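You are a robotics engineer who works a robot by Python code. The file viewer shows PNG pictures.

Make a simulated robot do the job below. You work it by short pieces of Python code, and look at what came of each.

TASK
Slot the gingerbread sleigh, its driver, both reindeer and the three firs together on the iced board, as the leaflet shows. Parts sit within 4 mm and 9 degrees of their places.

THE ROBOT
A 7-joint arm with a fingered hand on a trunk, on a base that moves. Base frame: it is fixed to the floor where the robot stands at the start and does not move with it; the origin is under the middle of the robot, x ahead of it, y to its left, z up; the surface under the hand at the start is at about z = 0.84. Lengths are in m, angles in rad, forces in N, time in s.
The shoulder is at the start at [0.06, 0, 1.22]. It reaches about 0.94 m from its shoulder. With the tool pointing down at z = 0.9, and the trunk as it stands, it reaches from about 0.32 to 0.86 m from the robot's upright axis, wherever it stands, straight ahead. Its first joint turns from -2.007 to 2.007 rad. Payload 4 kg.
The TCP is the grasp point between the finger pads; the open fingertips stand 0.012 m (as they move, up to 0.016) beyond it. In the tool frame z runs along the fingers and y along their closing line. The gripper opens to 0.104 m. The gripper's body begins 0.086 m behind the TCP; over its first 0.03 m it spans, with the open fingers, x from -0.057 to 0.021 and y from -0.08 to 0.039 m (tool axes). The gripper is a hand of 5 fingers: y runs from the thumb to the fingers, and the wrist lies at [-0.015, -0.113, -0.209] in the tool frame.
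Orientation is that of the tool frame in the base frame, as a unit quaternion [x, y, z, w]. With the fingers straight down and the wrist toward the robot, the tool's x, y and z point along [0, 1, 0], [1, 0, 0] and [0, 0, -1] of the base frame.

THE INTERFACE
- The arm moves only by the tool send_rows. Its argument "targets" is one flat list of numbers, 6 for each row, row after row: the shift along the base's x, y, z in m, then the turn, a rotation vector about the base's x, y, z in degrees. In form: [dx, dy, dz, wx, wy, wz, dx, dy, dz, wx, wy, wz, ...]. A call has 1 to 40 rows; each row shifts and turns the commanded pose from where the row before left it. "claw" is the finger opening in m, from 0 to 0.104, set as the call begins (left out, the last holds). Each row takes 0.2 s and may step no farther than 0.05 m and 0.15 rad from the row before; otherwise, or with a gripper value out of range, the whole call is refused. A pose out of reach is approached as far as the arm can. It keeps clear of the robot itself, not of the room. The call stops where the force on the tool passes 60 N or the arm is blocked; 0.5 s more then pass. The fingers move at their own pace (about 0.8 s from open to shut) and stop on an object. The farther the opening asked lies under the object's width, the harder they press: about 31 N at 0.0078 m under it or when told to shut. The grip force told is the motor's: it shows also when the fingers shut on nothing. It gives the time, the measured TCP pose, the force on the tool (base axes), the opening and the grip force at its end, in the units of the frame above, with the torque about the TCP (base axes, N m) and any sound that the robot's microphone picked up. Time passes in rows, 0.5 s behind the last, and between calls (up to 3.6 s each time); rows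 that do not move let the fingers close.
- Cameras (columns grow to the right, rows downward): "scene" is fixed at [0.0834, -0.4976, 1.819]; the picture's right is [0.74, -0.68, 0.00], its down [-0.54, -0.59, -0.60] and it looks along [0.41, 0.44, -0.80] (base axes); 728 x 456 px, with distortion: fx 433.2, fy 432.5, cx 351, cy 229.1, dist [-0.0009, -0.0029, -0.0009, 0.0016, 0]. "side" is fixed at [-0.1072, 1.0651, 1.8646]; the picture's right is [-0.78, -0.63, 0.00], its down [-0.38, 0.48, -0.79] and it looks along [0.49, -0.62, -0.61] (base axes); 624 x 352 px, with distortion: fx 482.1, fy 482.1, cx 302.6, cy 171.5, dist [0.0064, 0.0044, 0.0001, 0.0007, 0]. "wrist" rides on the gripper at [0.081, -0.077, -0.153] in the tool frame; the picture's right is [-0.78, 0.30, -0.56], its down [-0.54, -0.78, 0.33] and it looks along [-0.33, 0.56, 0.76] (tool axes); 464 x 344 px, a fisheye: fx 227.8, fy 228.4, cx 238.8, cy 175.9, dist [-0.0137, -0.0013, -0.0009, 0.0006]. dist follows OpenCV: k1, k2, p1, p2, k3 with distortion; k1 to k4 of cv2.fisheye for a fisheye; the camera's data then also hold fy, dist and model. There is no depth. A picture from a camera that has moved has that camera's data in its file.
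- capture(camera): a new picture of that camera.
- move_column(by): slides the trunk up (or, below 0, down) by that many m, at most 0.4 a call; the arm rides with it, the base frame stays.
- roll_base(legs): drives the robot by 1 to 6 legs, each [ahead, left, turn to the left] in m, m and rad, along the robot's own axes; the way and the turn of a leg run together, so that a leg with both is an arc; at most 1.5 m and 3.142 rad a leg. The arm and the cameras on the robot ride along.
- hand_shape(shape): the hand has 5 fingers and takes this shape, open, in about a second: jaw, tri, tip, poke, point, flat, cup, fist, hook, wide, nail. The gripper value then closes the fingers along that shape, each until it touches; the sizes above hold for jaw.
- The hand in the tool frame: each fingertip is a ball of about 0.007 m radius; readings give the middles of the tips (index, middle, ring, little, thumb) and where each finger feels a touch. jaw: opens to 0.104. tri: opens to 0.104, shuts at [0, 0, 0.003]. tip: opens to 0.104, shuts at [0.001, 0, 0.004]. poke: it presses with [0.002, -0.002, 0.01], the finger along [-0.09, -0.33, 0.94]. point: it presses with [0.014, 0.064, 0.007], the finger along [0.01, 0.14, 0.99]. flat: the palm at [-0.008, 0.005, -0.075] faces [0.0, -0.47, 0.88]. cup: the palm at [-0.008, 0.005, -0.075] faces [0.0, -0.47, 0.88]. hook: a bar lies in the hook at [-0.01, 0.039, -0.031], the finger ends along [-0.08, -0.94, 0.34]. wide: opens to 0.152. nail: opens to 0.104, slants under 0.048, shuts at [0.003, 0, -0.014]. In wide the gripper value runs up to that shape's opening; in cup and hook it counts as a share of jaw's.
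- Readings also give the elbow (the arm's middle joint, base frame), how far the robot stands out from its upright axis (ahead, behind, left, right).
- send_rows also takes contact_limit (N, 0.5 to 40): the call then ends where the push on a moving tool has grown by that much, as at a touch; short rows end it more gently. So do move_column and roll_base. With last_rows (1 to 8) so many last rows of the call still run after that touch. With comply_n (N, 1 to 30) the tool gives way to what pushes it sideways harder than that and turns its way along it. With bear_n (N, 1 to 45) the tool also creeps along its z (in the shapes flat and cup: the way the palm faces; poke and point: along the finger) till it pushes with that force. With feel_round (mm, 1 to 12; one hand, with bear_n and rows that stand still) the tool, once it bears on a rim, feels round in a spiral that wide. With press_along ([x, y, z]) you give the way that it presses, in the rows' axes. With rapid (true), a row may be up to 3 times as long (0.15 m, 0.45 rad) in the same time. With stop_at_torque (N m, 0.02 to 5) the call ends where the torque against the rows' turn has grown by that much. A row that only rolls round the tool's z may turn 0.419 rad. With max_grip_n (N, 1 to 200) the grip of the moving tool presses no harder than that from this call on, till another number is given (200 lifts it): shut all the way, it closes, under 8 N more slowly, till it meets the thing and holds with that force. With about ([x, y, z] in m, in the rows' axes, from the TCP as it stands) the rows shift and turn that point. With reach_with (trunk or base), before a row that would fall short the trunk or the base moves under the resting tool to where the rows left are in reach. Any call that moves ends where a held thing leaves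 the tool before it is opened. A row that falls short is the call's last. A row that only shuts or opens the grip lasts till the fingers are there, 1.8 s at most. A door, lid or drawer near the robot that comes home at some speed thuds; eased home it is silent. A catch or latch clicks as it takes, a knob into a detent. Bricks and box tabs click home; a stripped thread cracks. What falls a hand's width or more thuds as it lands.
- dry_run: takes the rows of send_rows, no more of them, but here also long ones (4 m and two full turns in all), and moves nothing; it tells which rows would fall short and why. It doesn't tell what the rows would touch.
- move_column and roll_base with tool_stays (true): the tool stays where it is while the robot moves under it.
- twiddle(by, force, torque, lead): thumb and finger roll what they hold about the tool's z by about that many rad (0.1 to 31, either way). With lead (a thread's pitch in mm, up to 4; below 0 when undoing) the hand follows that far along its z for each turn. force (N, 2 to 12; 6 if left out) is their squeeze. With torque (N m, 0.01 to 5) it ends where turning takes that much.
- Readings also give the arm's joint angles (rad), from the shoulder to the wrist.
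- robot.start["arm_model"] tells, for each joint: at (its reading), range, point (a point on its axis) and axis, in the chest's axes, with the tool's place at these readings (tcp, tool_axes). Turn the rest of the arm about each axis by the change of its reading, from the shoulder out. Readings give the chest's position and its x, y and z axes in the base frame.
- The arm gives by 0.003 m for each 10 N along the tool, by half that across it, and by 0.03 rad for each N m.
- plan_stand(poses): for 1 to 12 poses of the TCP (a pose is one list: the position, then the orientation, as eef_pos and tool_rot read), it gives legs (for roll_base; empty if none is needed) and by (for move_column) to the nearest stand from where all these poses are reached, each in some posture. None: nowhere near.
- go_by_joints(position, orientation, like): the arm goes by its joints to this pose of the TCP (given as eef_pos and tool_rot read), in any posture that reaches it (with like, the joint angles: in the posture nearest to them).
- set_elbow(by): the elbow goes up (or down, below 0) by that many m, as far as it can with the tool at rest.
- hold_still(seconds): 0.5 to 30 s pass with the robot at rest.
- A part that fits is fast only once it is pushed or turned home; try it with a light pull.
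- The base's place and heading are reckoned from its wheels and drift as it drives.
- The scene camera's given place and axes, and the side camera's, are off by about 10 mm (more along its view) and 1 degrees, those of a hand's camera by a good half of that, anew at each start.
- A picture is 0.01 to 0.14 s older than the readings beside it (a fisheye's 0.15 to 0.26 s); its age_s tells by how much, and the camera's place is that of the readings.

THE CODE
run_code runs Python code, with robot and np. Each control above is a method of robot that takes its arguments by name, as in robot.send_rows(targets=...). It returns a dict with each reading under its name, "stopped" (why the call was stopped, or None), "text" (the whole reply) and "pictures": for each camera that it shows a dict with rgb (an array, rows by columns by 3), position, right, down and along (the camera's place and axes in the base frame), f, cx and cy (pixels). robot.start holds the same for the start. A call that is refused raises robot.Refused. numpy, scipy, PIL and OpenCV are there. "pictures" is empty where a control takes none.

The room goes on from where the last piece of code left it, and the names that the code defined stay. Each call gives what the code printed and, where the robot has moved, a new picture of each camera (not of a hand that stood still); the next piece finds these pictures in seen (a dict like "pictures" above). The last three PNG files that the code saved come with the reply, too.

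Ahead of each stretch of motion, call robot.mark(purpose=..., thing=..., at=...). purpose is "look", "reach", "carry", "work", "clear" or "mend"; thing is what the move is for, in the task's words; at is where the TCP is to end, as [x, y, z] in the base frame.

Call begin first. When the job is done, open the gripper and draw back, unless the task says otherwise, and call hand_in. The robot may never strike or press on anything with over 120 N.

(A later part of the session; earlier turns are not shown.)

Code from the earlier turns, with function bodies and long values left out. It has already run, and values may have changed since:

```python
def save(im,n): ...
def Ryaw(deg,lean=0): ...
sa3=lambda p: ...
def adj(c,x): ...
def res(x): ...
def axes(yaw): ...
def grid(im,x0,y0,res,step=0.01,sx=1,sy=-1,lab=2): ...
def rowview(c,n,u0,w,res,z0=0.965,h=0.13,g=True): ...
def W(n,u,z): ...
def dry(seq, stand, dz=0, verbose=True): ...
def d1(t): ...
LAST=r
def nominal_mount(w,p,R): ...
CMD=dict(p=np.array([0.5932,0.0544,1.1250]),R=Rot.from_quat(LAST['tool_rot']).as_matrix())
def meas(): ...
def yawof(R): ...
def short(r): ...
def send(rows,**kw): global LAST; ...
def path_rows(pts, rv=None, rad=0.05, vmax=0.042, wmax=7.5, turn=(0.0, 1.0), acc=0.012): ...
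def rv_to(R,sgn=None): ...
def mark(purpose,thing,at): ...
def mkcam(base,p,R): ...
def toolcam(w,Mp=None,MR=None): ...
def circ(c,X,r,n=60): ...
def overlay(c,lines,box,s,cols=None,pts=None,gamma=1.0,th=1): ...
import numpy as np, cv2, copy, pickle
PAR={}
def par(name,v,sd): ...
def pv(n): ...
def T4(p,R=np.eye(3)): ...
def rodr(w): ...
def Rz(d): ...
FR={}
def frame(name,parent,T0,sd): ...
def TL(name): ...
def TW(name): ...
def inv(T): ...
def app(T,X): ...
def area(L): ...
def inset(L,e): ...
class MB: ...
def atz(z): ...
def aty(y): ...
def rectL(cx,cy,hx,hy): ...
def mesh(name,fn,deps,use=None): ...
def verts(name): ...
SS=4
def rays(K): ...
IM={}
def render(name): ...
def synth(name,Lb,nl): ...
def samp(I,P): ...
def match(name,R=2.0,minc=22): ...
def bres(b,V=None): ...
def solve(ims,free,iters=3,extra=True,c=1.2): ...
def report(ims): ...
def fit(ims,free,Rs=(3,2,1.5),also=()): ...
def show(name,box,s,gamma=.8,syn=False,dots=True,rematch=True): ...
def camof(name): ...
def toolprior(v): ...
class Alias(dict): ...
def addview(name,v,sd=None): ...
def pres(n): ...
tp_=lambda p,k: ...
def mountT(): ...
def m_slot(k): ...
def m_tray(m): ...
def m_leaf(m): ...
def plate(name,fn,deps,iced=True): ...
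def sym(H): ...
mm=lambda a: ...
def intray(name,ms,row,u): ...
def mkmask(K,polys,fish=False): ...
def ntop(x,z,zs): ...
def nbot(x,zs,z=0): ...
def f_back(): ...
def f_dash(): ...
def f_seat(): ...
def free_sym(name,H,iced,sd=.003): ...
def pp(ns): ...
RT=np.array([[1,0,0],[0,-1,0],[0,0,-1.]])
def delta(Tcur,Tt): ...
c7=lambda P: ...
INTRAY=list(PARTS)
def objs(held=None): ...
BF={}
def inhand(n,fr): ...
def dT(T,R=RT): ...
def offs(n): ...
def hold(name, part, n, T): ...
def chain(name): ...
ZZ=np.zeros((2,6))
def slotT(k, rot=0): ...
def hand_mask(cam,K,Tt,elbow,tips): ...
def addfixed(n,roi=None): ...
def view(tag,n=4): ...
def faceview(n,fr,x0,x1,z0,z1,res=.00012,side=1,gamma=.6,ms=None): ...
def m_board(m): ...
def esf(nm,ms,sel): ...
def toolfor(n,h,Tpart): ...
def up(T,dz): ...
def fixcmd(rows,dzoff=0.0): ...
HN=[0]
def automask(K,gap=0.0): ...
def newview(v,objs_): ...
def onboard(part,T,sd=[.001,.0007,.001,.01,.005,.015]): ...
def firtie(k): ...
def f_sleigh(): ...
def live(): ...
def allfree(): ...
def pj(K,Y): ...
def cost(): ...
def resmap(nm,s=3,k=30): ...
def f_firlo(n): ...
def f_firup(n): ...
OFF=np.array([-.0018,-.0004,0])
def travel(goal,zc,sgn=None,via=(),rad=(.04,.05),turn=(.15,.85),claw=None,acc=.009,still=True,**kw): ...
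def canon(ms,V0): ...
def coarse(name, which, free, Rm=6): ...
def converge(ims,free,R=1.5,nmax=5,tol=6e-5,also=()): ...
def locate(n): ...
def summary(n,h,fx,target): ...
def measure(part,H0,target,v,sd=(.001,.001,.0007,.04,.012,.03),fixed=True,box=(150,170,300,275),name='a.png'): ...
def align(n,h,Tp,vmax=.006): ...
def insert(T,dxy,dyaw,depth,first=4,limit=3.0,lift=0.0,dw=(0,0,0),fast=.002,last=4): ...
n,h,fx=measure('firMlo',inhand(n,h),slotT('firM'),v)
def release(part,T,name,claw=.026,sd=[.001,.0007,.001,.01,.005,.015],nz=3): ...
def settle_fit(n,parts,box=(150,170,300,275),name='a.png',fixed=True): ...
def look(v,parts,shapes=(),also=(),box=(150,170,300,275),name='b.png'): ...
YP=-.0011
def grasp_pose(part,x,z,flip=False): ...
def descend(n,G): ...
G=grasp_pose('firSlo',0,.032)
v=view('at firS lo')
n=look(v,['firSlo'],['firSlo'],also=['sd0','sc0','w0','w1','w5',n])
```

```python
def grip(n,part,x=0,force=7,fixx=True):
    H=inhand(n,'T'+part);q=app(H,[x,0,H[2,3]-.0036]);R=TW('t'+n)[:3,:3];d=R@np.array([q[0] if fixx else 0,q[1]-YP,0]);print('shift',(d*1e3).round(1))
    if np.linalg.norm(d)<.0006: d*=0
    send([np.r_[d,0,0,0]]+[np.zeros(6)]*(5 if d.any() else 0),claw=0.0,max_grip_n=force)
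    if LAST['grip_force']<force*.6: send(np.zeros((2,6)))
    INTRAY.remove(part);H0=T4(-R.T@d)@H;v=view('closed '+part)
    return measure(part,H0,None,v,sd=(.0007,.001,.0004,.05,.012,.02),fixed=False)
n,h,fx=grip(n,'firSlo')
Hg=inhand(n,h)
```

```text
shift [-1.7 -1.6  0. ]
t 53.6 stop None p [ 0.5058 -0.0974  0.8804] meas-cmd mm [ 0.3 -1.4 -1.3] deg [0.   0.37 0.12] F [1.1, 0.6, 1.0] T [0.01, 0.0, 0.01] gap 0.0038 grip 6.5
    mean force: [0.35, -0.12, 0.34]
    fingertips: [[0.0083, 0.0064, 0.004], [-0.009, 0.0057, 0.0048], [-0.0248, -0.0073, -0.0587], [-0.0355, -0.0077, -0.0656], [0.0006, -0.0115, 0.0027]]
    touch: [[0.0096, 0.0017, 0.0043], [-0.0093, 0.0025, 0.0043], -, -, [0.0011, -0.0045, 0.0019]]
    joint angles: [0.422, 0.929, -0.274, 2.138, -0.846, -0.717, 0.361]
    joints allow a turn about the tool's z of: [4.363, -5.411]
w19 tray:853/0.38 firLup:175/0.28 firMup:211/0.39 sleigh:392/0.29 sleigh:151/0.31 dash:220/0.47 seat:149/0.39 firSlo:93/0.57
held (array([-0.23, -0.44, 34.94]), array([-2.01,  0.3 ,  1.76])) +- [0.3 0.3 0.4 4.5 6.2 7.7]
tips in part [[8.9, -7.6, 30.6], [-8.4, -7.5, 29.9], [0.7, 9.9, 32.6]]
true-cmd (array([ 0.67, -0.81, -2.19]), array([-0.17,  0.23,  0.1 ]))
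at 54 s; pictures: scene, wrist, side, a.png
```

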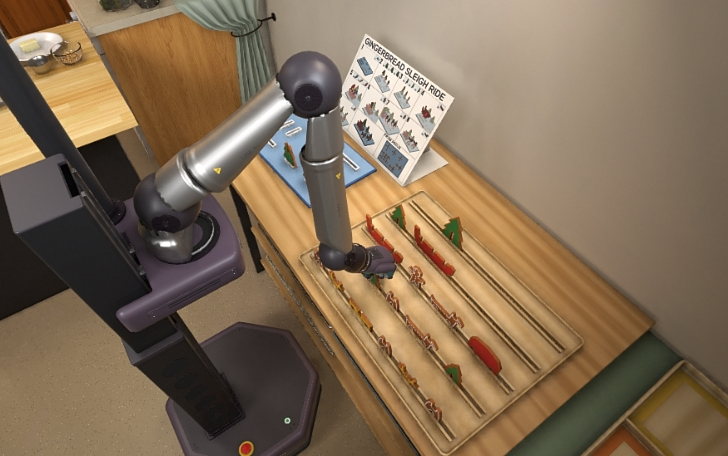

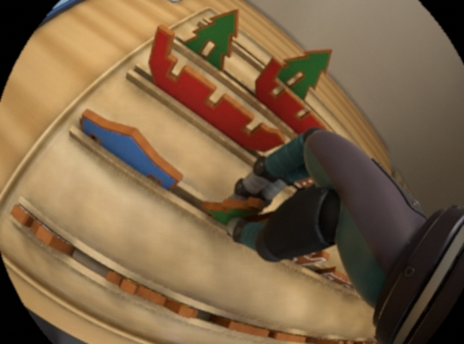

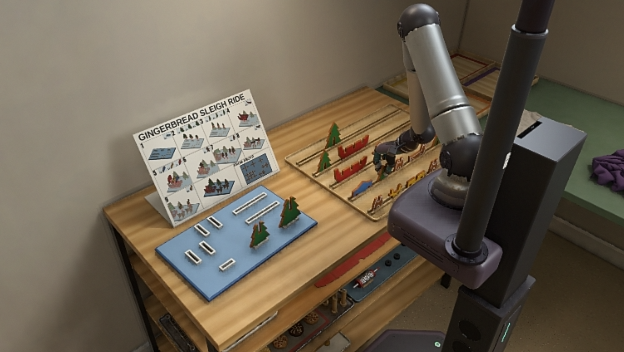

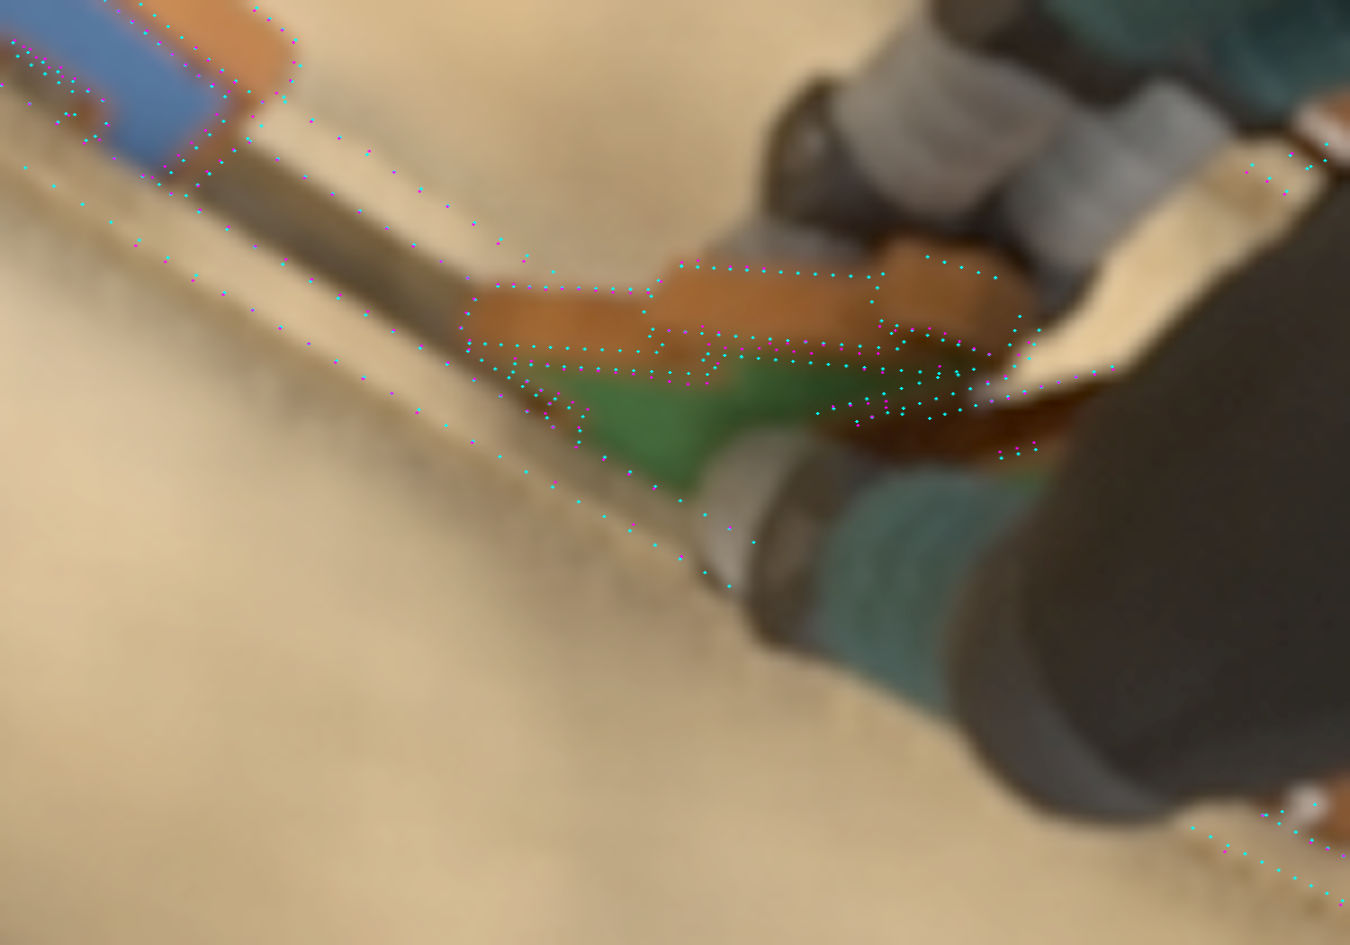

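```python
Hh=T4([-.0002,-.001,.0336],RT);goal=up(slotT('firS'),.014+.005)@inv(Hh)
mark('carry','small fir, lower half',goal[:3,3]-[0,0,.017])
travel(goal,1.012,rad=(.06,.05))
v=view('over firS a');n1=newview(v,objs());locate(n1);converge([n1],['t'+n1]);print(offs(n1))
def still(t=0.5):
    global LAST
    LAST=robot.hold_still(seconds=t);short(LAST)
still(0.6)
v=view('over firS')
n,h,fx=measure('firSlo',Hh,slotT('firS'),v,sd=(.0007,.001,.0005,.04,.012,.03))
```

```text
rows 25
t 59.8 stop None p [0.6287 0.5091 0.9008] meas-cmd mm [-1.4 -0.2 -3.3] deg [ 0.22 -0.13  0.1 ] F [-0.1, -0.2, -0.1] T [0.04, 0.02, 0.02] gap 0.0032 grip 7.6
    mean force: [0.0, -0.06, 0.1]
    fingertips: [[0.0083, 0.0064, 0.004], [-0.0075, 0.0067, 0.0041], [-0.0244, -0.0042, -0.0661], [-0.0376, -0.0054, -0.0709], [0.0001, -0.0096, 0.0035]]
    touch: [[0.0093, 0.0026, 0.0047], [-0.008, 0.0019, 0.0046], -, -, [0.0, -0.0047, 0.0029]]
    joint angles: [-1.504, 1.237, -0.803, 1.52, 0.545, 0.283, 0.723]
    joints allow a turn about the tool's z of: [2.094, -3.316]
(array([-1.42, -0.35, -2.35]), array([ 0.17, -0.1 ,  0.24]))
t 60.4 stop None p [0.6285 0.5091 0.9008] meas-cmd mm [-1.6 -0.2 -3.3] deg [ 0.38 -0.14  0.1 ] F [1.0, -0.2, -0.3] T [-0.01, 0.0, -0.02] gap 0.0032 grip 6.8
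    mean force: [0.08, 0.16, -0.12]
    fingertips: [[0.0083, 0.0064, 0.004], [-0.0075, 0.0067, 0.0041], [-0.0244, -0.0042, -0.0661], [-0.0376, -0.0054, -0.0709], [0.0001, -0.0096, 0.0035]]
    touch: [[0.0091, 0.0031, 0.0043], [-0.0079, 0.001, 0.004], -, -, [0.0004, -0.005, 0.0029]]
    joint angles: [-1.506, 1.236, -0.803, 1.52, 0.545, 0.281, 0.723]
w21 board:279/0.24 leaf:127/0.19 s_firL:10/0.21 s_firM:32/0.19 s_firS:33/0.27 s_dAf:33/0.20 s_dBh:75/0.19 s_dBf:93/0.13 firLlo:14/0.42 firMlo:87/0.34 firSlo:82/0.67
w21scene firSlo:11/0.28
w21side firSlo:12/0.34
held (array([-0.18, -2.2 , 34.32]), array([1.33, 0.8 , 2.36])) +- [0.3 0.2 0.4 3.8 6.6 7.9]
tips in part [[9.2, -7.5, 30.4], [-6.5, -8.5, 30.5], [0.4, 8.1, 30.6]]
PART IN TARGET (array([-0.29,  1.19, 16.07]), array([ 1.3 , -0.93, -2.14]))
true-cmd (array([-1.83, -0.78, -2.21]), array([ 0.13, -0.04,  0.21]))
at 60 s; pictures: scene, wrist, side, a.png
```

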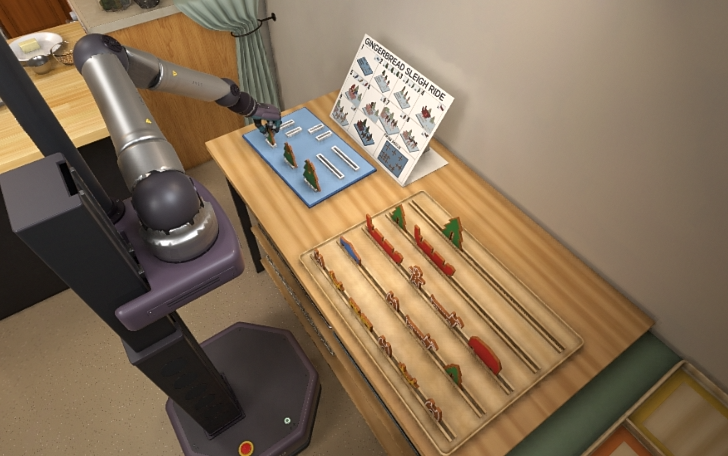

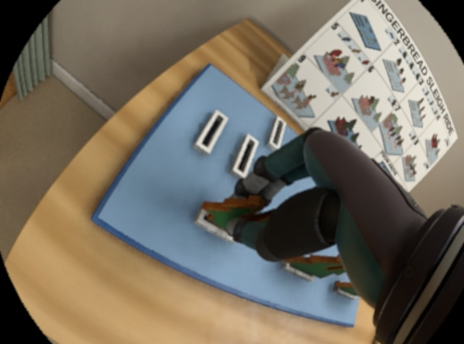

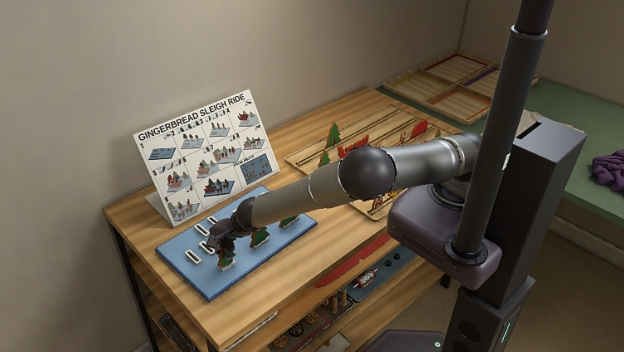

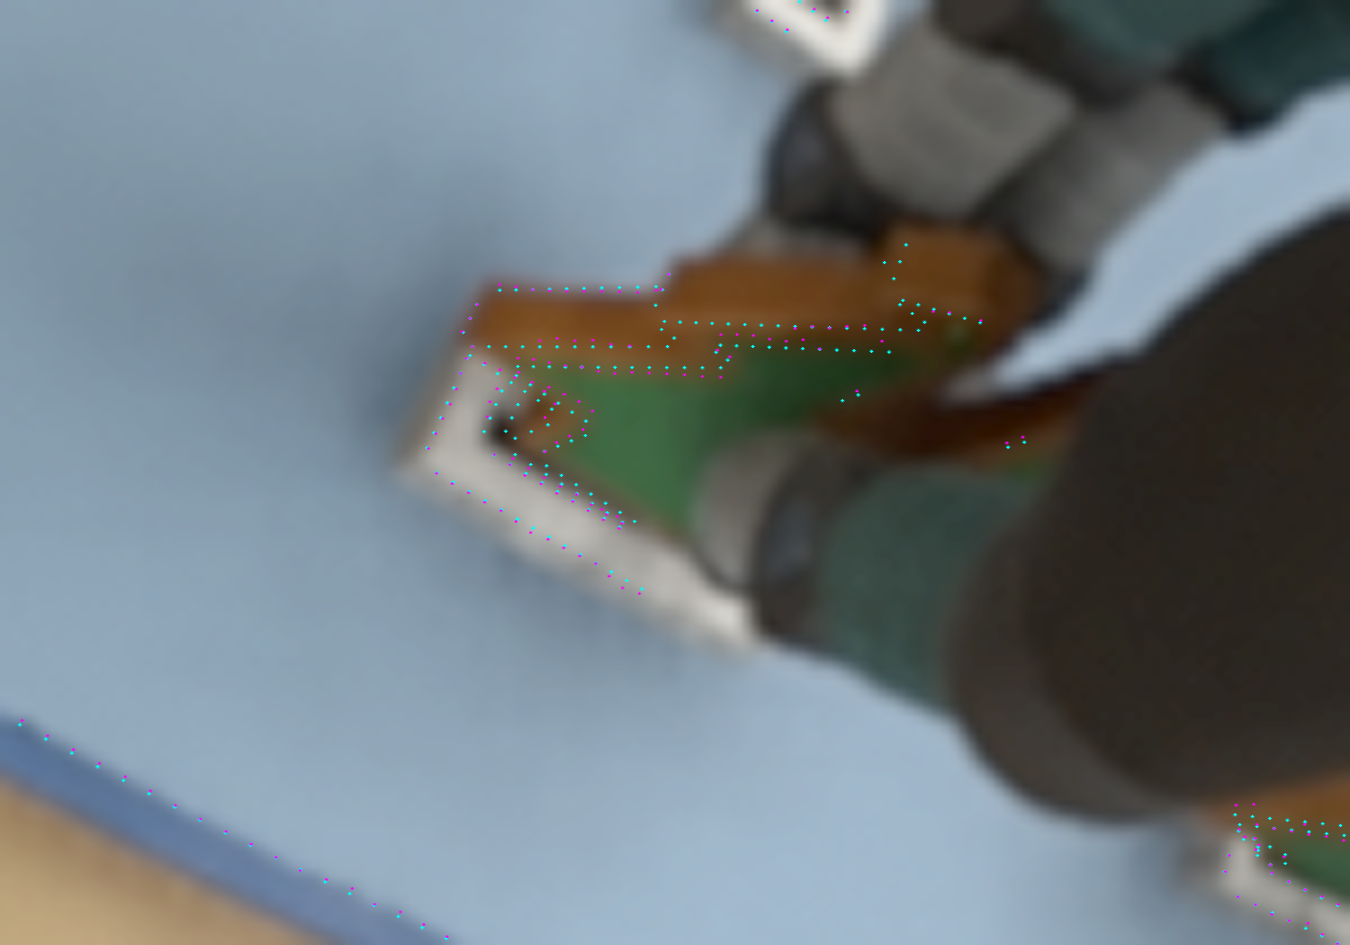

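```python
insert(slotT('firS'),(0.1,-1.1),1.4,18,first=5)
v=view('in firS')
n,h,fx=measure('firSlo',inhand(n,h),slotT('firS'),v)
```

```text
t 62.8 stop stopped in row 10: the force on the tool changed by as much as was asked; the commanded pose now lies on the row's line, as far along as the tool got p [0.631  0.5094 0.8989] meas-cmd mm [ 0.9  0.1 -5.2] deg [ 0.22 -0.13  1.56] F [-0.1, -0.1, 0.8] T [-0.01, -0.04, 0.01] gap 0.0025 grip 6.9
    fingertips: [[0.0083, 0.0064, 0.004], [-0.0086, 0.0073, 0.0034], [-0.0244, -0.0042, -0.0661], [-0.0376, -0.0054, -0.0709], [0.0012, -0.0109, 0.0033]]
    touch: [[0.0095, 0.003, 0.0038], [-0.0082, 0.0022, 0.0036], -, -, [0.0015, -0.0045, 0.003]]
    joint angles: [-1.487, 1.234, -0.782, 1.515, 0.538, 0.262, 0.698]
    joints allow a turn about the tool's z of: [1.92, -3.316]
    stopped in row 10: the force on the tool changed by as much as was asked; the commanded pose now lies on the row's line, as far along as the tool got
went down by (reading) 1.9 mm
w22 board:283/0.25 leaf:125/0.17 s_firL:17/0.08 s_firM:32/0.15 s_firS:36/0.20 s_dAf:24/0.18 s_dBh:72/0.21 s_dBf:93/0.22 firLlo:18/0.26 firMlo:88/0.31 firSlo:80/0.50
w22scene firSlo:13/0.53
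w22side firSlo:13/0.23
held (array([-0.01, -2.43, 35.44]), array([1.97, 1.64, 4.62])) +- [0.2 0.3 0.5 4.  6.1 8.3]
tips in part [[9.9, -7.0, 31.5], [-6.9, -9.2, 32.6], [1.4, 9.7, 31.8]]
PART IN TARGET (array([ 0.44, -0.69, 11.62]), array([ 1.99, -1.74, -3.08]))
true-cmd (array([-0.77, -0.36, -0.33]), array([ 0.12, -0.02,  0.14]))
at 63 s; pictures: scene, wrist, side, a.png
```

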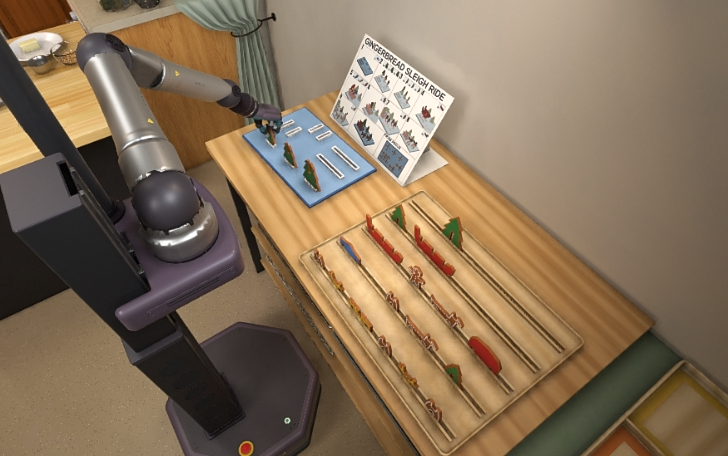

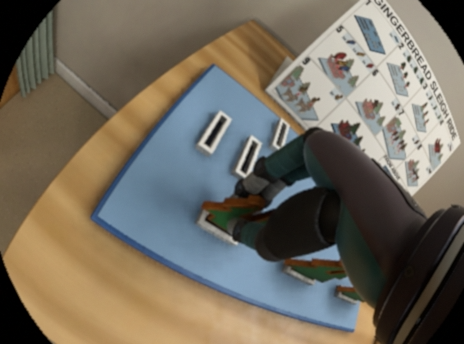

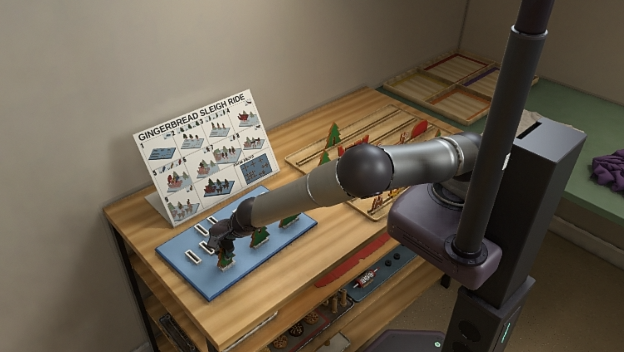

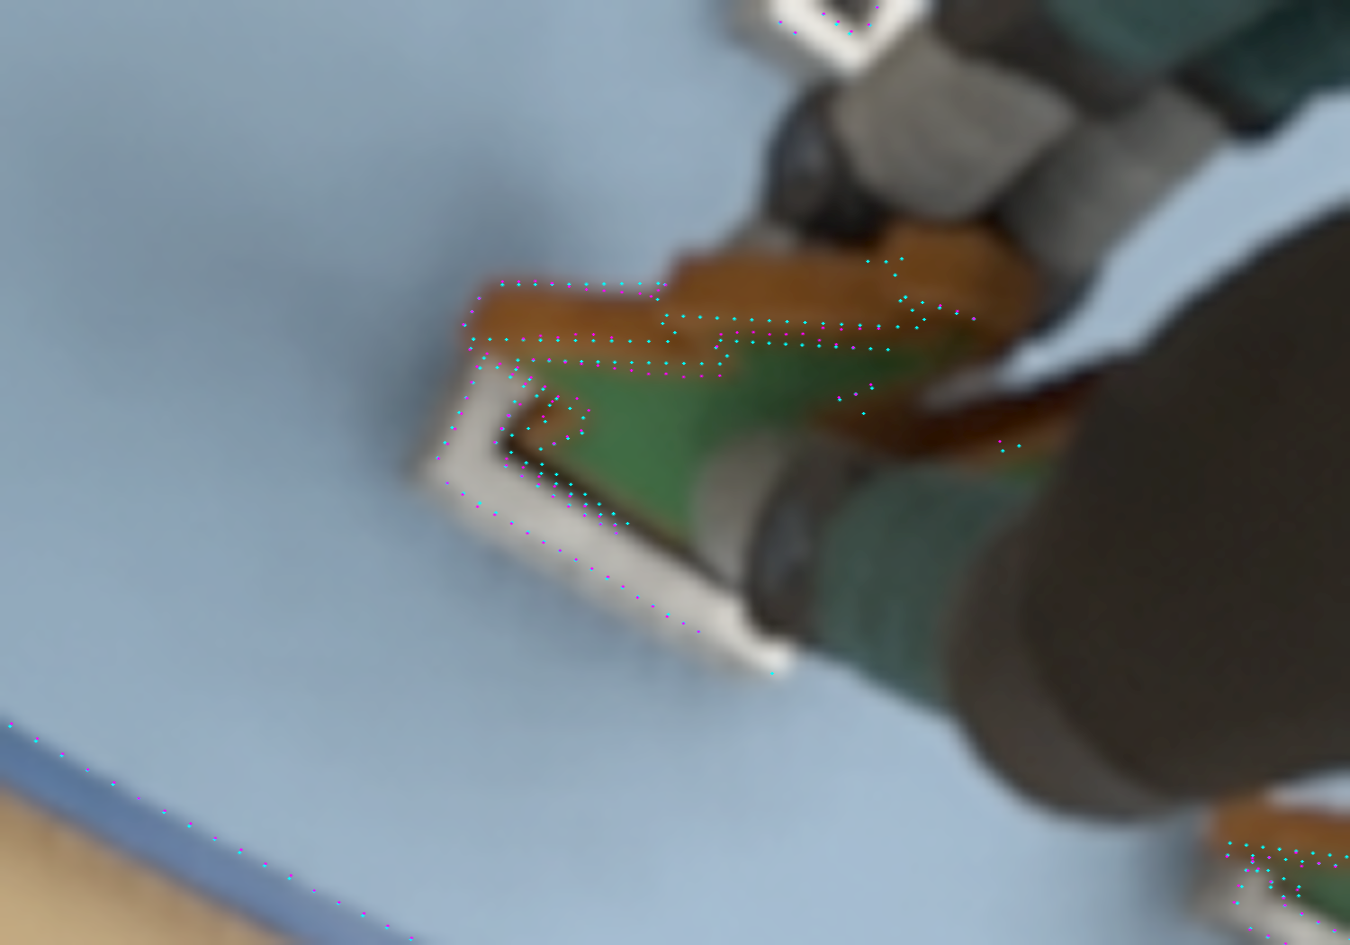

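```python
PAR['firSlo']['v'][4]=PAR['firSlo']['mu'][4]=.0161;PAR['firSup']['v'][2]=PAR['firSup']['mu'][2]=.0161
PAR['firSlo']['v'][7]=PAR['firSlo']['mu'][7]=.0098
hs=['Hh%d'%i for i in (HN[0]-2,HN[0]-1,HN[0])]
for k in hs[1:]:
    PAR[k]['v'][:]=0
HT_=T4([-.0002,-.001,.0338],RT)
for k,nn in zip(hs[1:],('w21','w22')): FR[k+nn]=('t'+nn,HT_.copy());PAR[k]['sd'][:]=[.0007,.001,.0005,.04,.012,.03]
L=['w17','w18','w19','w21','w22','w21scene','w21side','w22scene','w22side']
fit(L,['tw17','tw18','tw19','tw21','tw22','TfirSlo','firSlo','firSup','thick']+hs,Rs=(2,1.5,1.5),also=['sd0','sc0','w1','w5','w10','w11','w3'])
pp(['firSlo','thick']);report(['w18'])
summary('w21',hs[1]+'w21',[],slotT('firS'));summary(n,h,fx,slotT('firS'))
save(show(n,(185,190,260,255),18,gamma=.7),'a.png');save(show(n,(185,190,260,255),18,gamma=.7,syn=True,dots=False,rematch=False),'b.png');save(show('w18',(185,190,290,255),13,gamma=.7),'c.png')
```

```text
firSlo [17.  15.6 29.9 39.7 15.6 23.2 62.5  9.3 15.4 69.2  6.4 40.5] +- [0.1 0.2 0.1 0.3 0.2 0.1 0.4 0.3 0.3 0.3 0.2 0.3]
thick [3.2 0.4 2.6] +- [0. 0. 0.]
w18 tray:824/0.37 TfirLup:177/0.31 TfirMup:218/0.43 TfirSlo:156/0.40 TslA:364/0.30 TslB:150/0.33 Tdash:214/0.54 Tseat:127/0.48
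w21 board:279/0.23 leaf:128/0.20 s_firL:10/0.20 s_firM:32/0.18 s_firS:33/0.28 s_dAf:33/0.19 s_dBh:75/0.17 s_dBf:93/0.14 firLlo:14/0.44 firMlo:87/0.34 firSlo:82/0.28
held (array([ 0.02, -2.33, 34.31]), array([1.76, 0.76, 1.95])) +- [0.3 0.2 0.4 4.4 7.2 8.7]
tips in part [[9.0, -7.5, 30.4], [-6.8, -8.3, 30.6], [0.2, 8.2, 30.6]]
PART IN TARGET (array([-0.09,  1.33, 16.08]), array([ 1.73, -0.89, -1.74]))
true-cmd (array([-1.84, -0.78, -2.21]), array([ 0.13, -0.05,  0.22]))
w22 board:283/0.24 leaf:125/0.16 s_firL:17/0.10 s_firM:32/0.15 s_firS:32/0.22 s_dAf:24/0.13 s_dBh:72/0.22 s_dBf:93/0.24 firLlo:18/0.26 firMlo:88/0.31 firSlo:89/0.40
w22scene firSlo:11/0.27
w22side firSlo:14/0.21
held (array([-0.09, -2.34, 34.36]), array([1.71, 0.47, 2.78])) +- [0.2 0.2 0.4 4.9 6.8 8.6]
tips in part [[9.0, -7.4, 30.5], [-7.8, -9.1, 31.3], [1.1, 9.5, 30.8]]
PART IN TARGET (array([ 0.38, -0.77, 12.76]), array([ 1.73, -0.56, -1.24]))
true-cmd (array([-0.77, -0.34, -0.27]), array([ 0.12, -0.  ,  0.13]))
at 63 s; pictures: a.png, b.png, c.png
```

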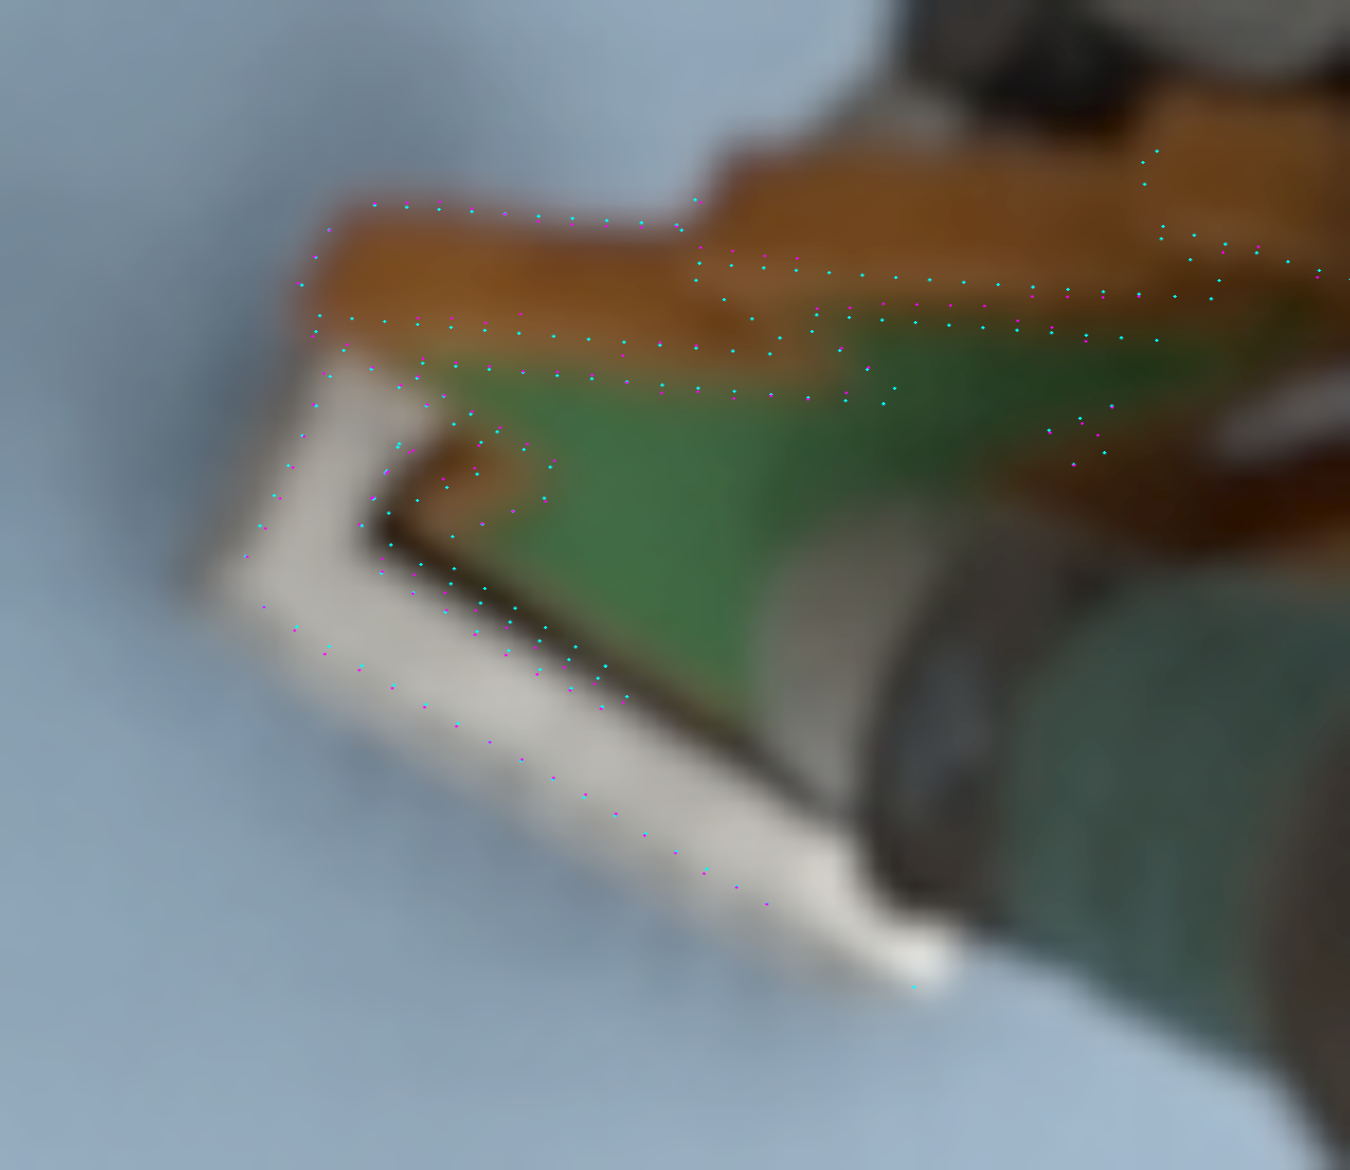

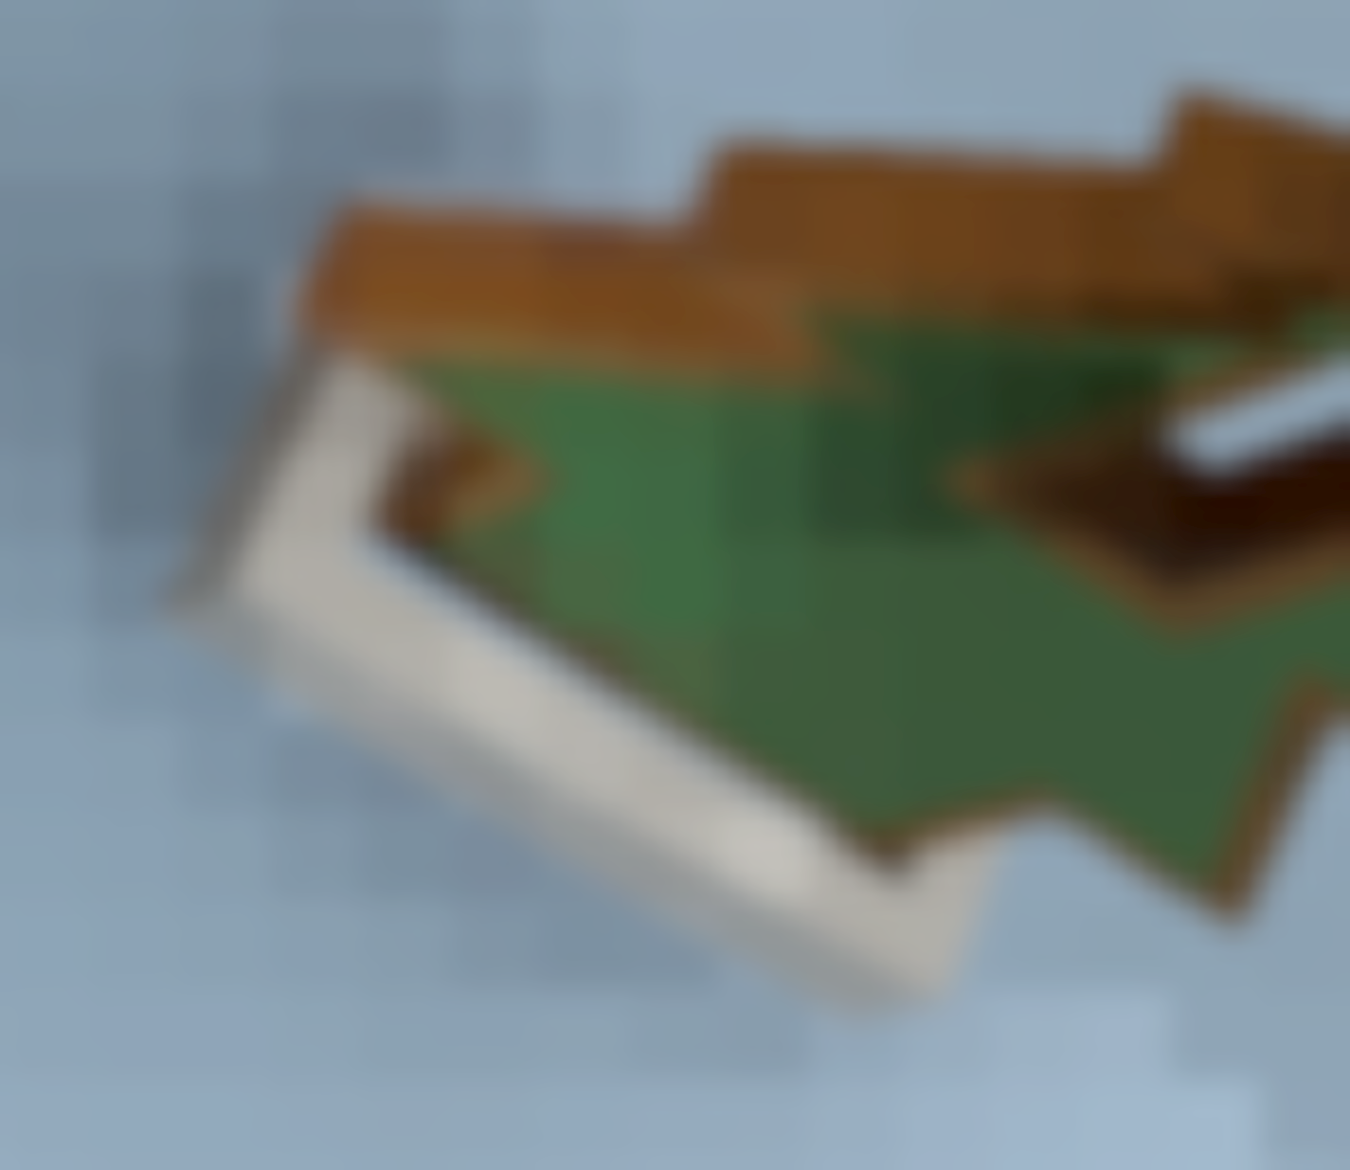

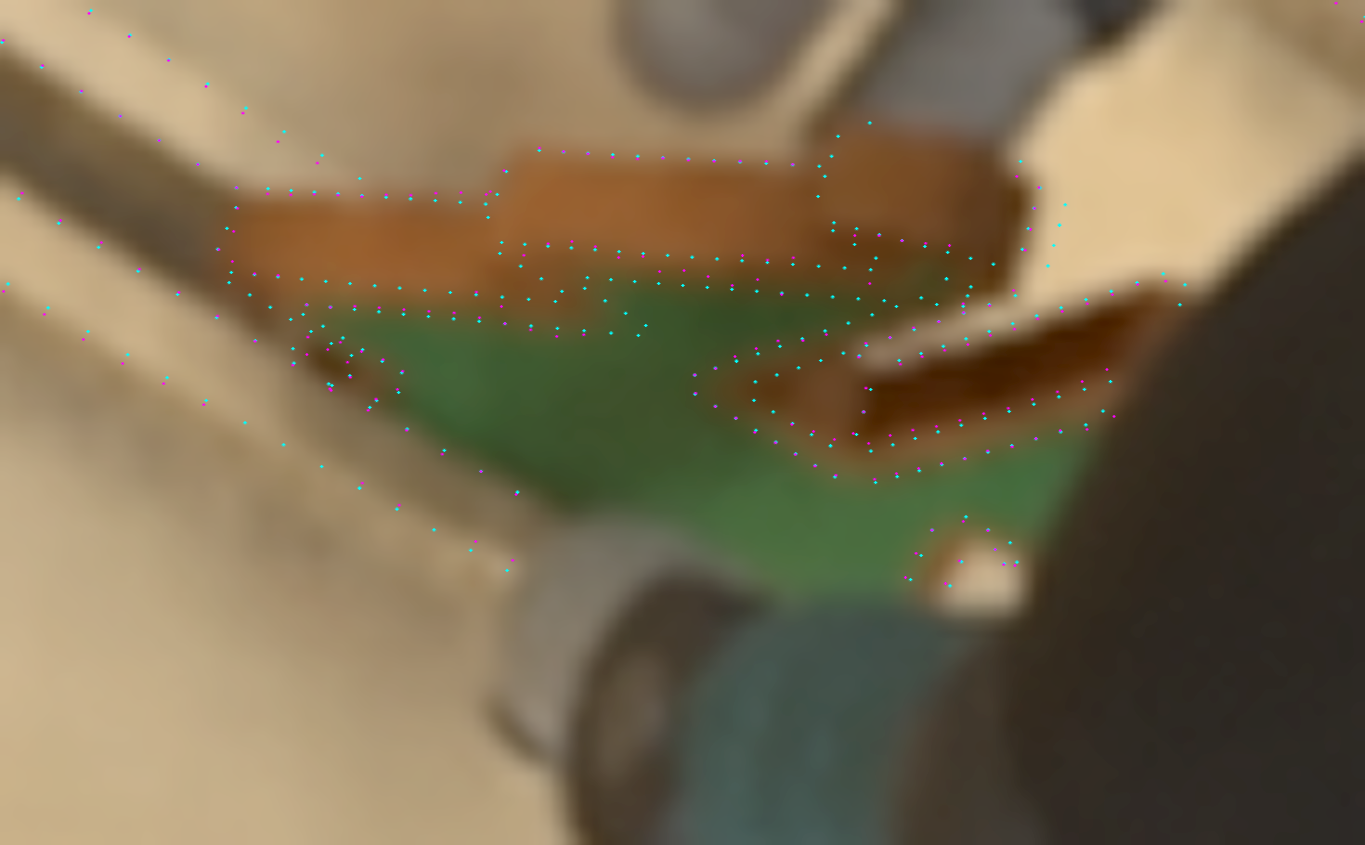

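```python
def synth(name,Lb,nl):
    im=IM[name];I=im['K']['rgb'].astype(np.float32);H,W=Lb.shape
    up_=lambda a:cv2.resize(a,(W//2,H//2),interpolation=cv2.INTER_LINEAR)
    e=np.ones((H,W),np.uint8);e[:,1:][Lb[:,1:]!=Lb[:,:-1]]=0;e[:,:-1][Lb[:,1:]!=Lb[:,:-1]]=0;e[1:][Lb[1:]!=Lb[:-1]]=0;e[:-1][Lb[1:]!=Lb[:-1]]=0
    sub=(slice(0,None,2),slice(0,None,2));TS=5*SS
    D=cv2.distanceTransform(e,cv2.DIST_L2,3)[sub]/SS/(im['blur']/.85)**.5
    mk=cv2.resize(im['mask'],(W//2,H//2),interpolation=cv2.INTER_NEAREST)*.999+.001
    ws=((np.minimum(D+.15,2.2)**4)*np.where(D>4,.3,1)*mk).ravel()
    ti=(np.arange(H)//TS)[:,None]*(W//TS+1)+(np.arange(W)//TS)[None,:]
    key=ti.astype(np.int64)*nl+Lb;uq,ix=np.unique(key[sub],return_inverse=True);ix=ix.ravel();lab=uq%nl
    full=np.minimum(np.searchsorted(uq,key),len(uq)-1);bad=uq[full]!=key
    sw=np.bincount(ix,ws);swl=np.bincount(lab,sw,nl)+1e-9;cnt=np.bincount(lab,np.ones(len(lab)),nl)+1e-9;k=(0.15*swl/cnt)[lab]
    mw=swl/(np.bincount(Lb[sub].ravel(),mk.ravel(),nl)+1e-9);trust=mw/(mw+.35)
    mt=sw/np.bincount(ix,mk.ravel());tt=np.minimum(trust[lab],np.maximum(mt/(mt+.35),.3*trust[lab]))
    CL=np.zeros((nl,3));CL[0]=(185,145,90);b=1
    for ms,fr,f in im['objs']: c=canon(ms,verts(ms));CL[b:b+len(c)]=c*(.85 if ms not in('board','leaf','tray') else 1);b+=len(c)
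    C=CL[lab].copy()
    for it in range(4):
        big=C.astype(np.float32)[full];big[bad]=CL[Lb[bad]]
        S=cv2.GaussianBlur(cv2.resize(big,(W//SS,H//SS),interpolation=cv2.INTER_AREA),(0,0),im['blur'])
        if it==3: break
        R=up_(I-S).reshape(-1,3);s=np.stack([np.bincount(ix,ws*R[:,c]) for c in range(3)],1)
        ml=np.stack([np.bincount(lab,s[:,c],nl) for c in range(3)],1)/swl[:,None]
        C=np.clip(C+tt[:,None]*(s+k[:,None]*ml[lab])/(sw+k)[:,None],0,255);CL=np.clip(CL+ml*trust[:,None],0,255)
    return S,big
_canon=canon
def canon(ms,V0):
    C=_canon(ms,V0)
    if ms.startswith('s_'): C[6:]=(40,40,40);C[1:6]=(130,130,128)
    return C
fit(L,['tw17','tw18','tw19','tw21','tw22','TfirSlo','firSlo','firSup']+hs,Rs=(1.5,1.5),also=['sd0','sc0','w1','w5','w10','w11','w3'])
pp(['firSlo']);summary(n,h,fx,slotT('firS'))
save(show(n,(185,190,260,255),18,gamma=.7,syn=True,dots=False,rematch=False),'b.png')
insert(slotT('firS'),(-0.15,0.85),0.6,15,first=4,lift=.7)
v=view('in firS')
n,h,fx=measure('firSlo',inhand(n,h),slotT('firS'),v)
```

```text
firSlo [17.2 15.9 30.  39.2 15.7 22.9 62.7 10.7 15.6 69.2  6.5 40.3] +- [0.2 0.2 0.1 0.3 0.2 0.1 0.4 0.3 0.2 0.3 0.2 0.3]
w22 board:283/0.20 leaf:128/0.15 s_firL:17/0.18 s_firM:33/0.20 s_firS:30/0.32 s_dAf:24/0.18 s_dBh:72/0.25 s_dBf:93/0.25 firLlo:17/0.52 firMlo:61/0.61 firSlo:91/0.32
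w22scene firSlo:12/0.46
w22side firSlo:14/0.37
held (array([ 0.03, -3.14, 34.42]), array([3.4 , 0.63, 3.22])) +- [0.3 0.2 0.4 4.8 7.2 8.4]
tips in part [[9.1, -7.2, 30.8], [-7.7, -9.0, 31.7], [1.0, 9.7, 30.6]]
PART IN TARGET (array([ 0.53,  0.18, 12.87]), array([ 3.45, -0.67, -1.71]))
true-cmd (array([-0.89, -0.25, -0.1 ]), array([0.09, 0.03, 0.11]))
t 64.4 stop stopped in row 5: the force on the tool changed by as much as was asked; the commanded pose now lies on the row's line, as far along as the tool got p [0.6297 0.5074 0.8975] meas-cmd mm [-1.5 -1.9 -1.4] deg [ 0.14 -0.05  0.73] F [1.3, 0.5, 0.4] T [0.03, -0.02, 0.0] gap 0.0024 grip 7.4
    fingertips: [[0.0083, 0.0064, 0.004], [-0.0086, 0.0073, 0.0034], [-0.0244, -0.0042, -0.0661], [-0.0376, -0.0054, -0.0709], [-0.0005, -0.0098, 0.0025]]
    touch: [[0.0088, 0.0023, 0.0042], [-0.0094, 0.0022, 0.0038], -, -, [-0.0005, -0.005, 0.0034]]
    joint angles: [-1.485, 1.225, -0.773, 1.527, 0.534, 0.248, 0.688]
    joints allow a turn about the tool's z of: [2.094, -3.316]
    stopped in row 5: the force on the tool changed by as much as was asked; the commanded pose now lies on the row's line, as far along as the tool got
went down by (reading) 1.4 mm
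w23 board:281/0.20 leaf:128/0.20 s_firL:19/0.12 s_firM:33/0.20 s_firS:29/0.22 s_dAf:27/0.20 s_dBh:72/0.21 s_dBf:92/0.26 firLlo:16/0.53 firMlo:62/0.54 firSlo:76/0.30
w23scene firSlo:13/0.27
w23side firSlo:15/0.39
held (array([ 0.44, -2.06, 34.68]), array([1.94, 1.45, 2.22])) +- [0.3 0.3 0.5 4.2 6.4 8.5]
tips in part [[8.9, -7.1, 30.7], [-7.9, -8.6, 31.8], [-0.4, 8.8, 31.9]]
PART IN TARGET (array([-0.35,  0.81, 12.73]), array([ 1.97, -1.5 , -0.14]))
true-cmd (array([-1.86, -1.32,  1.42]), array([ 0.09, -0.01,  0.08]))
at 64 s; pictures: scene, wrist, side, b.png, a.png
```

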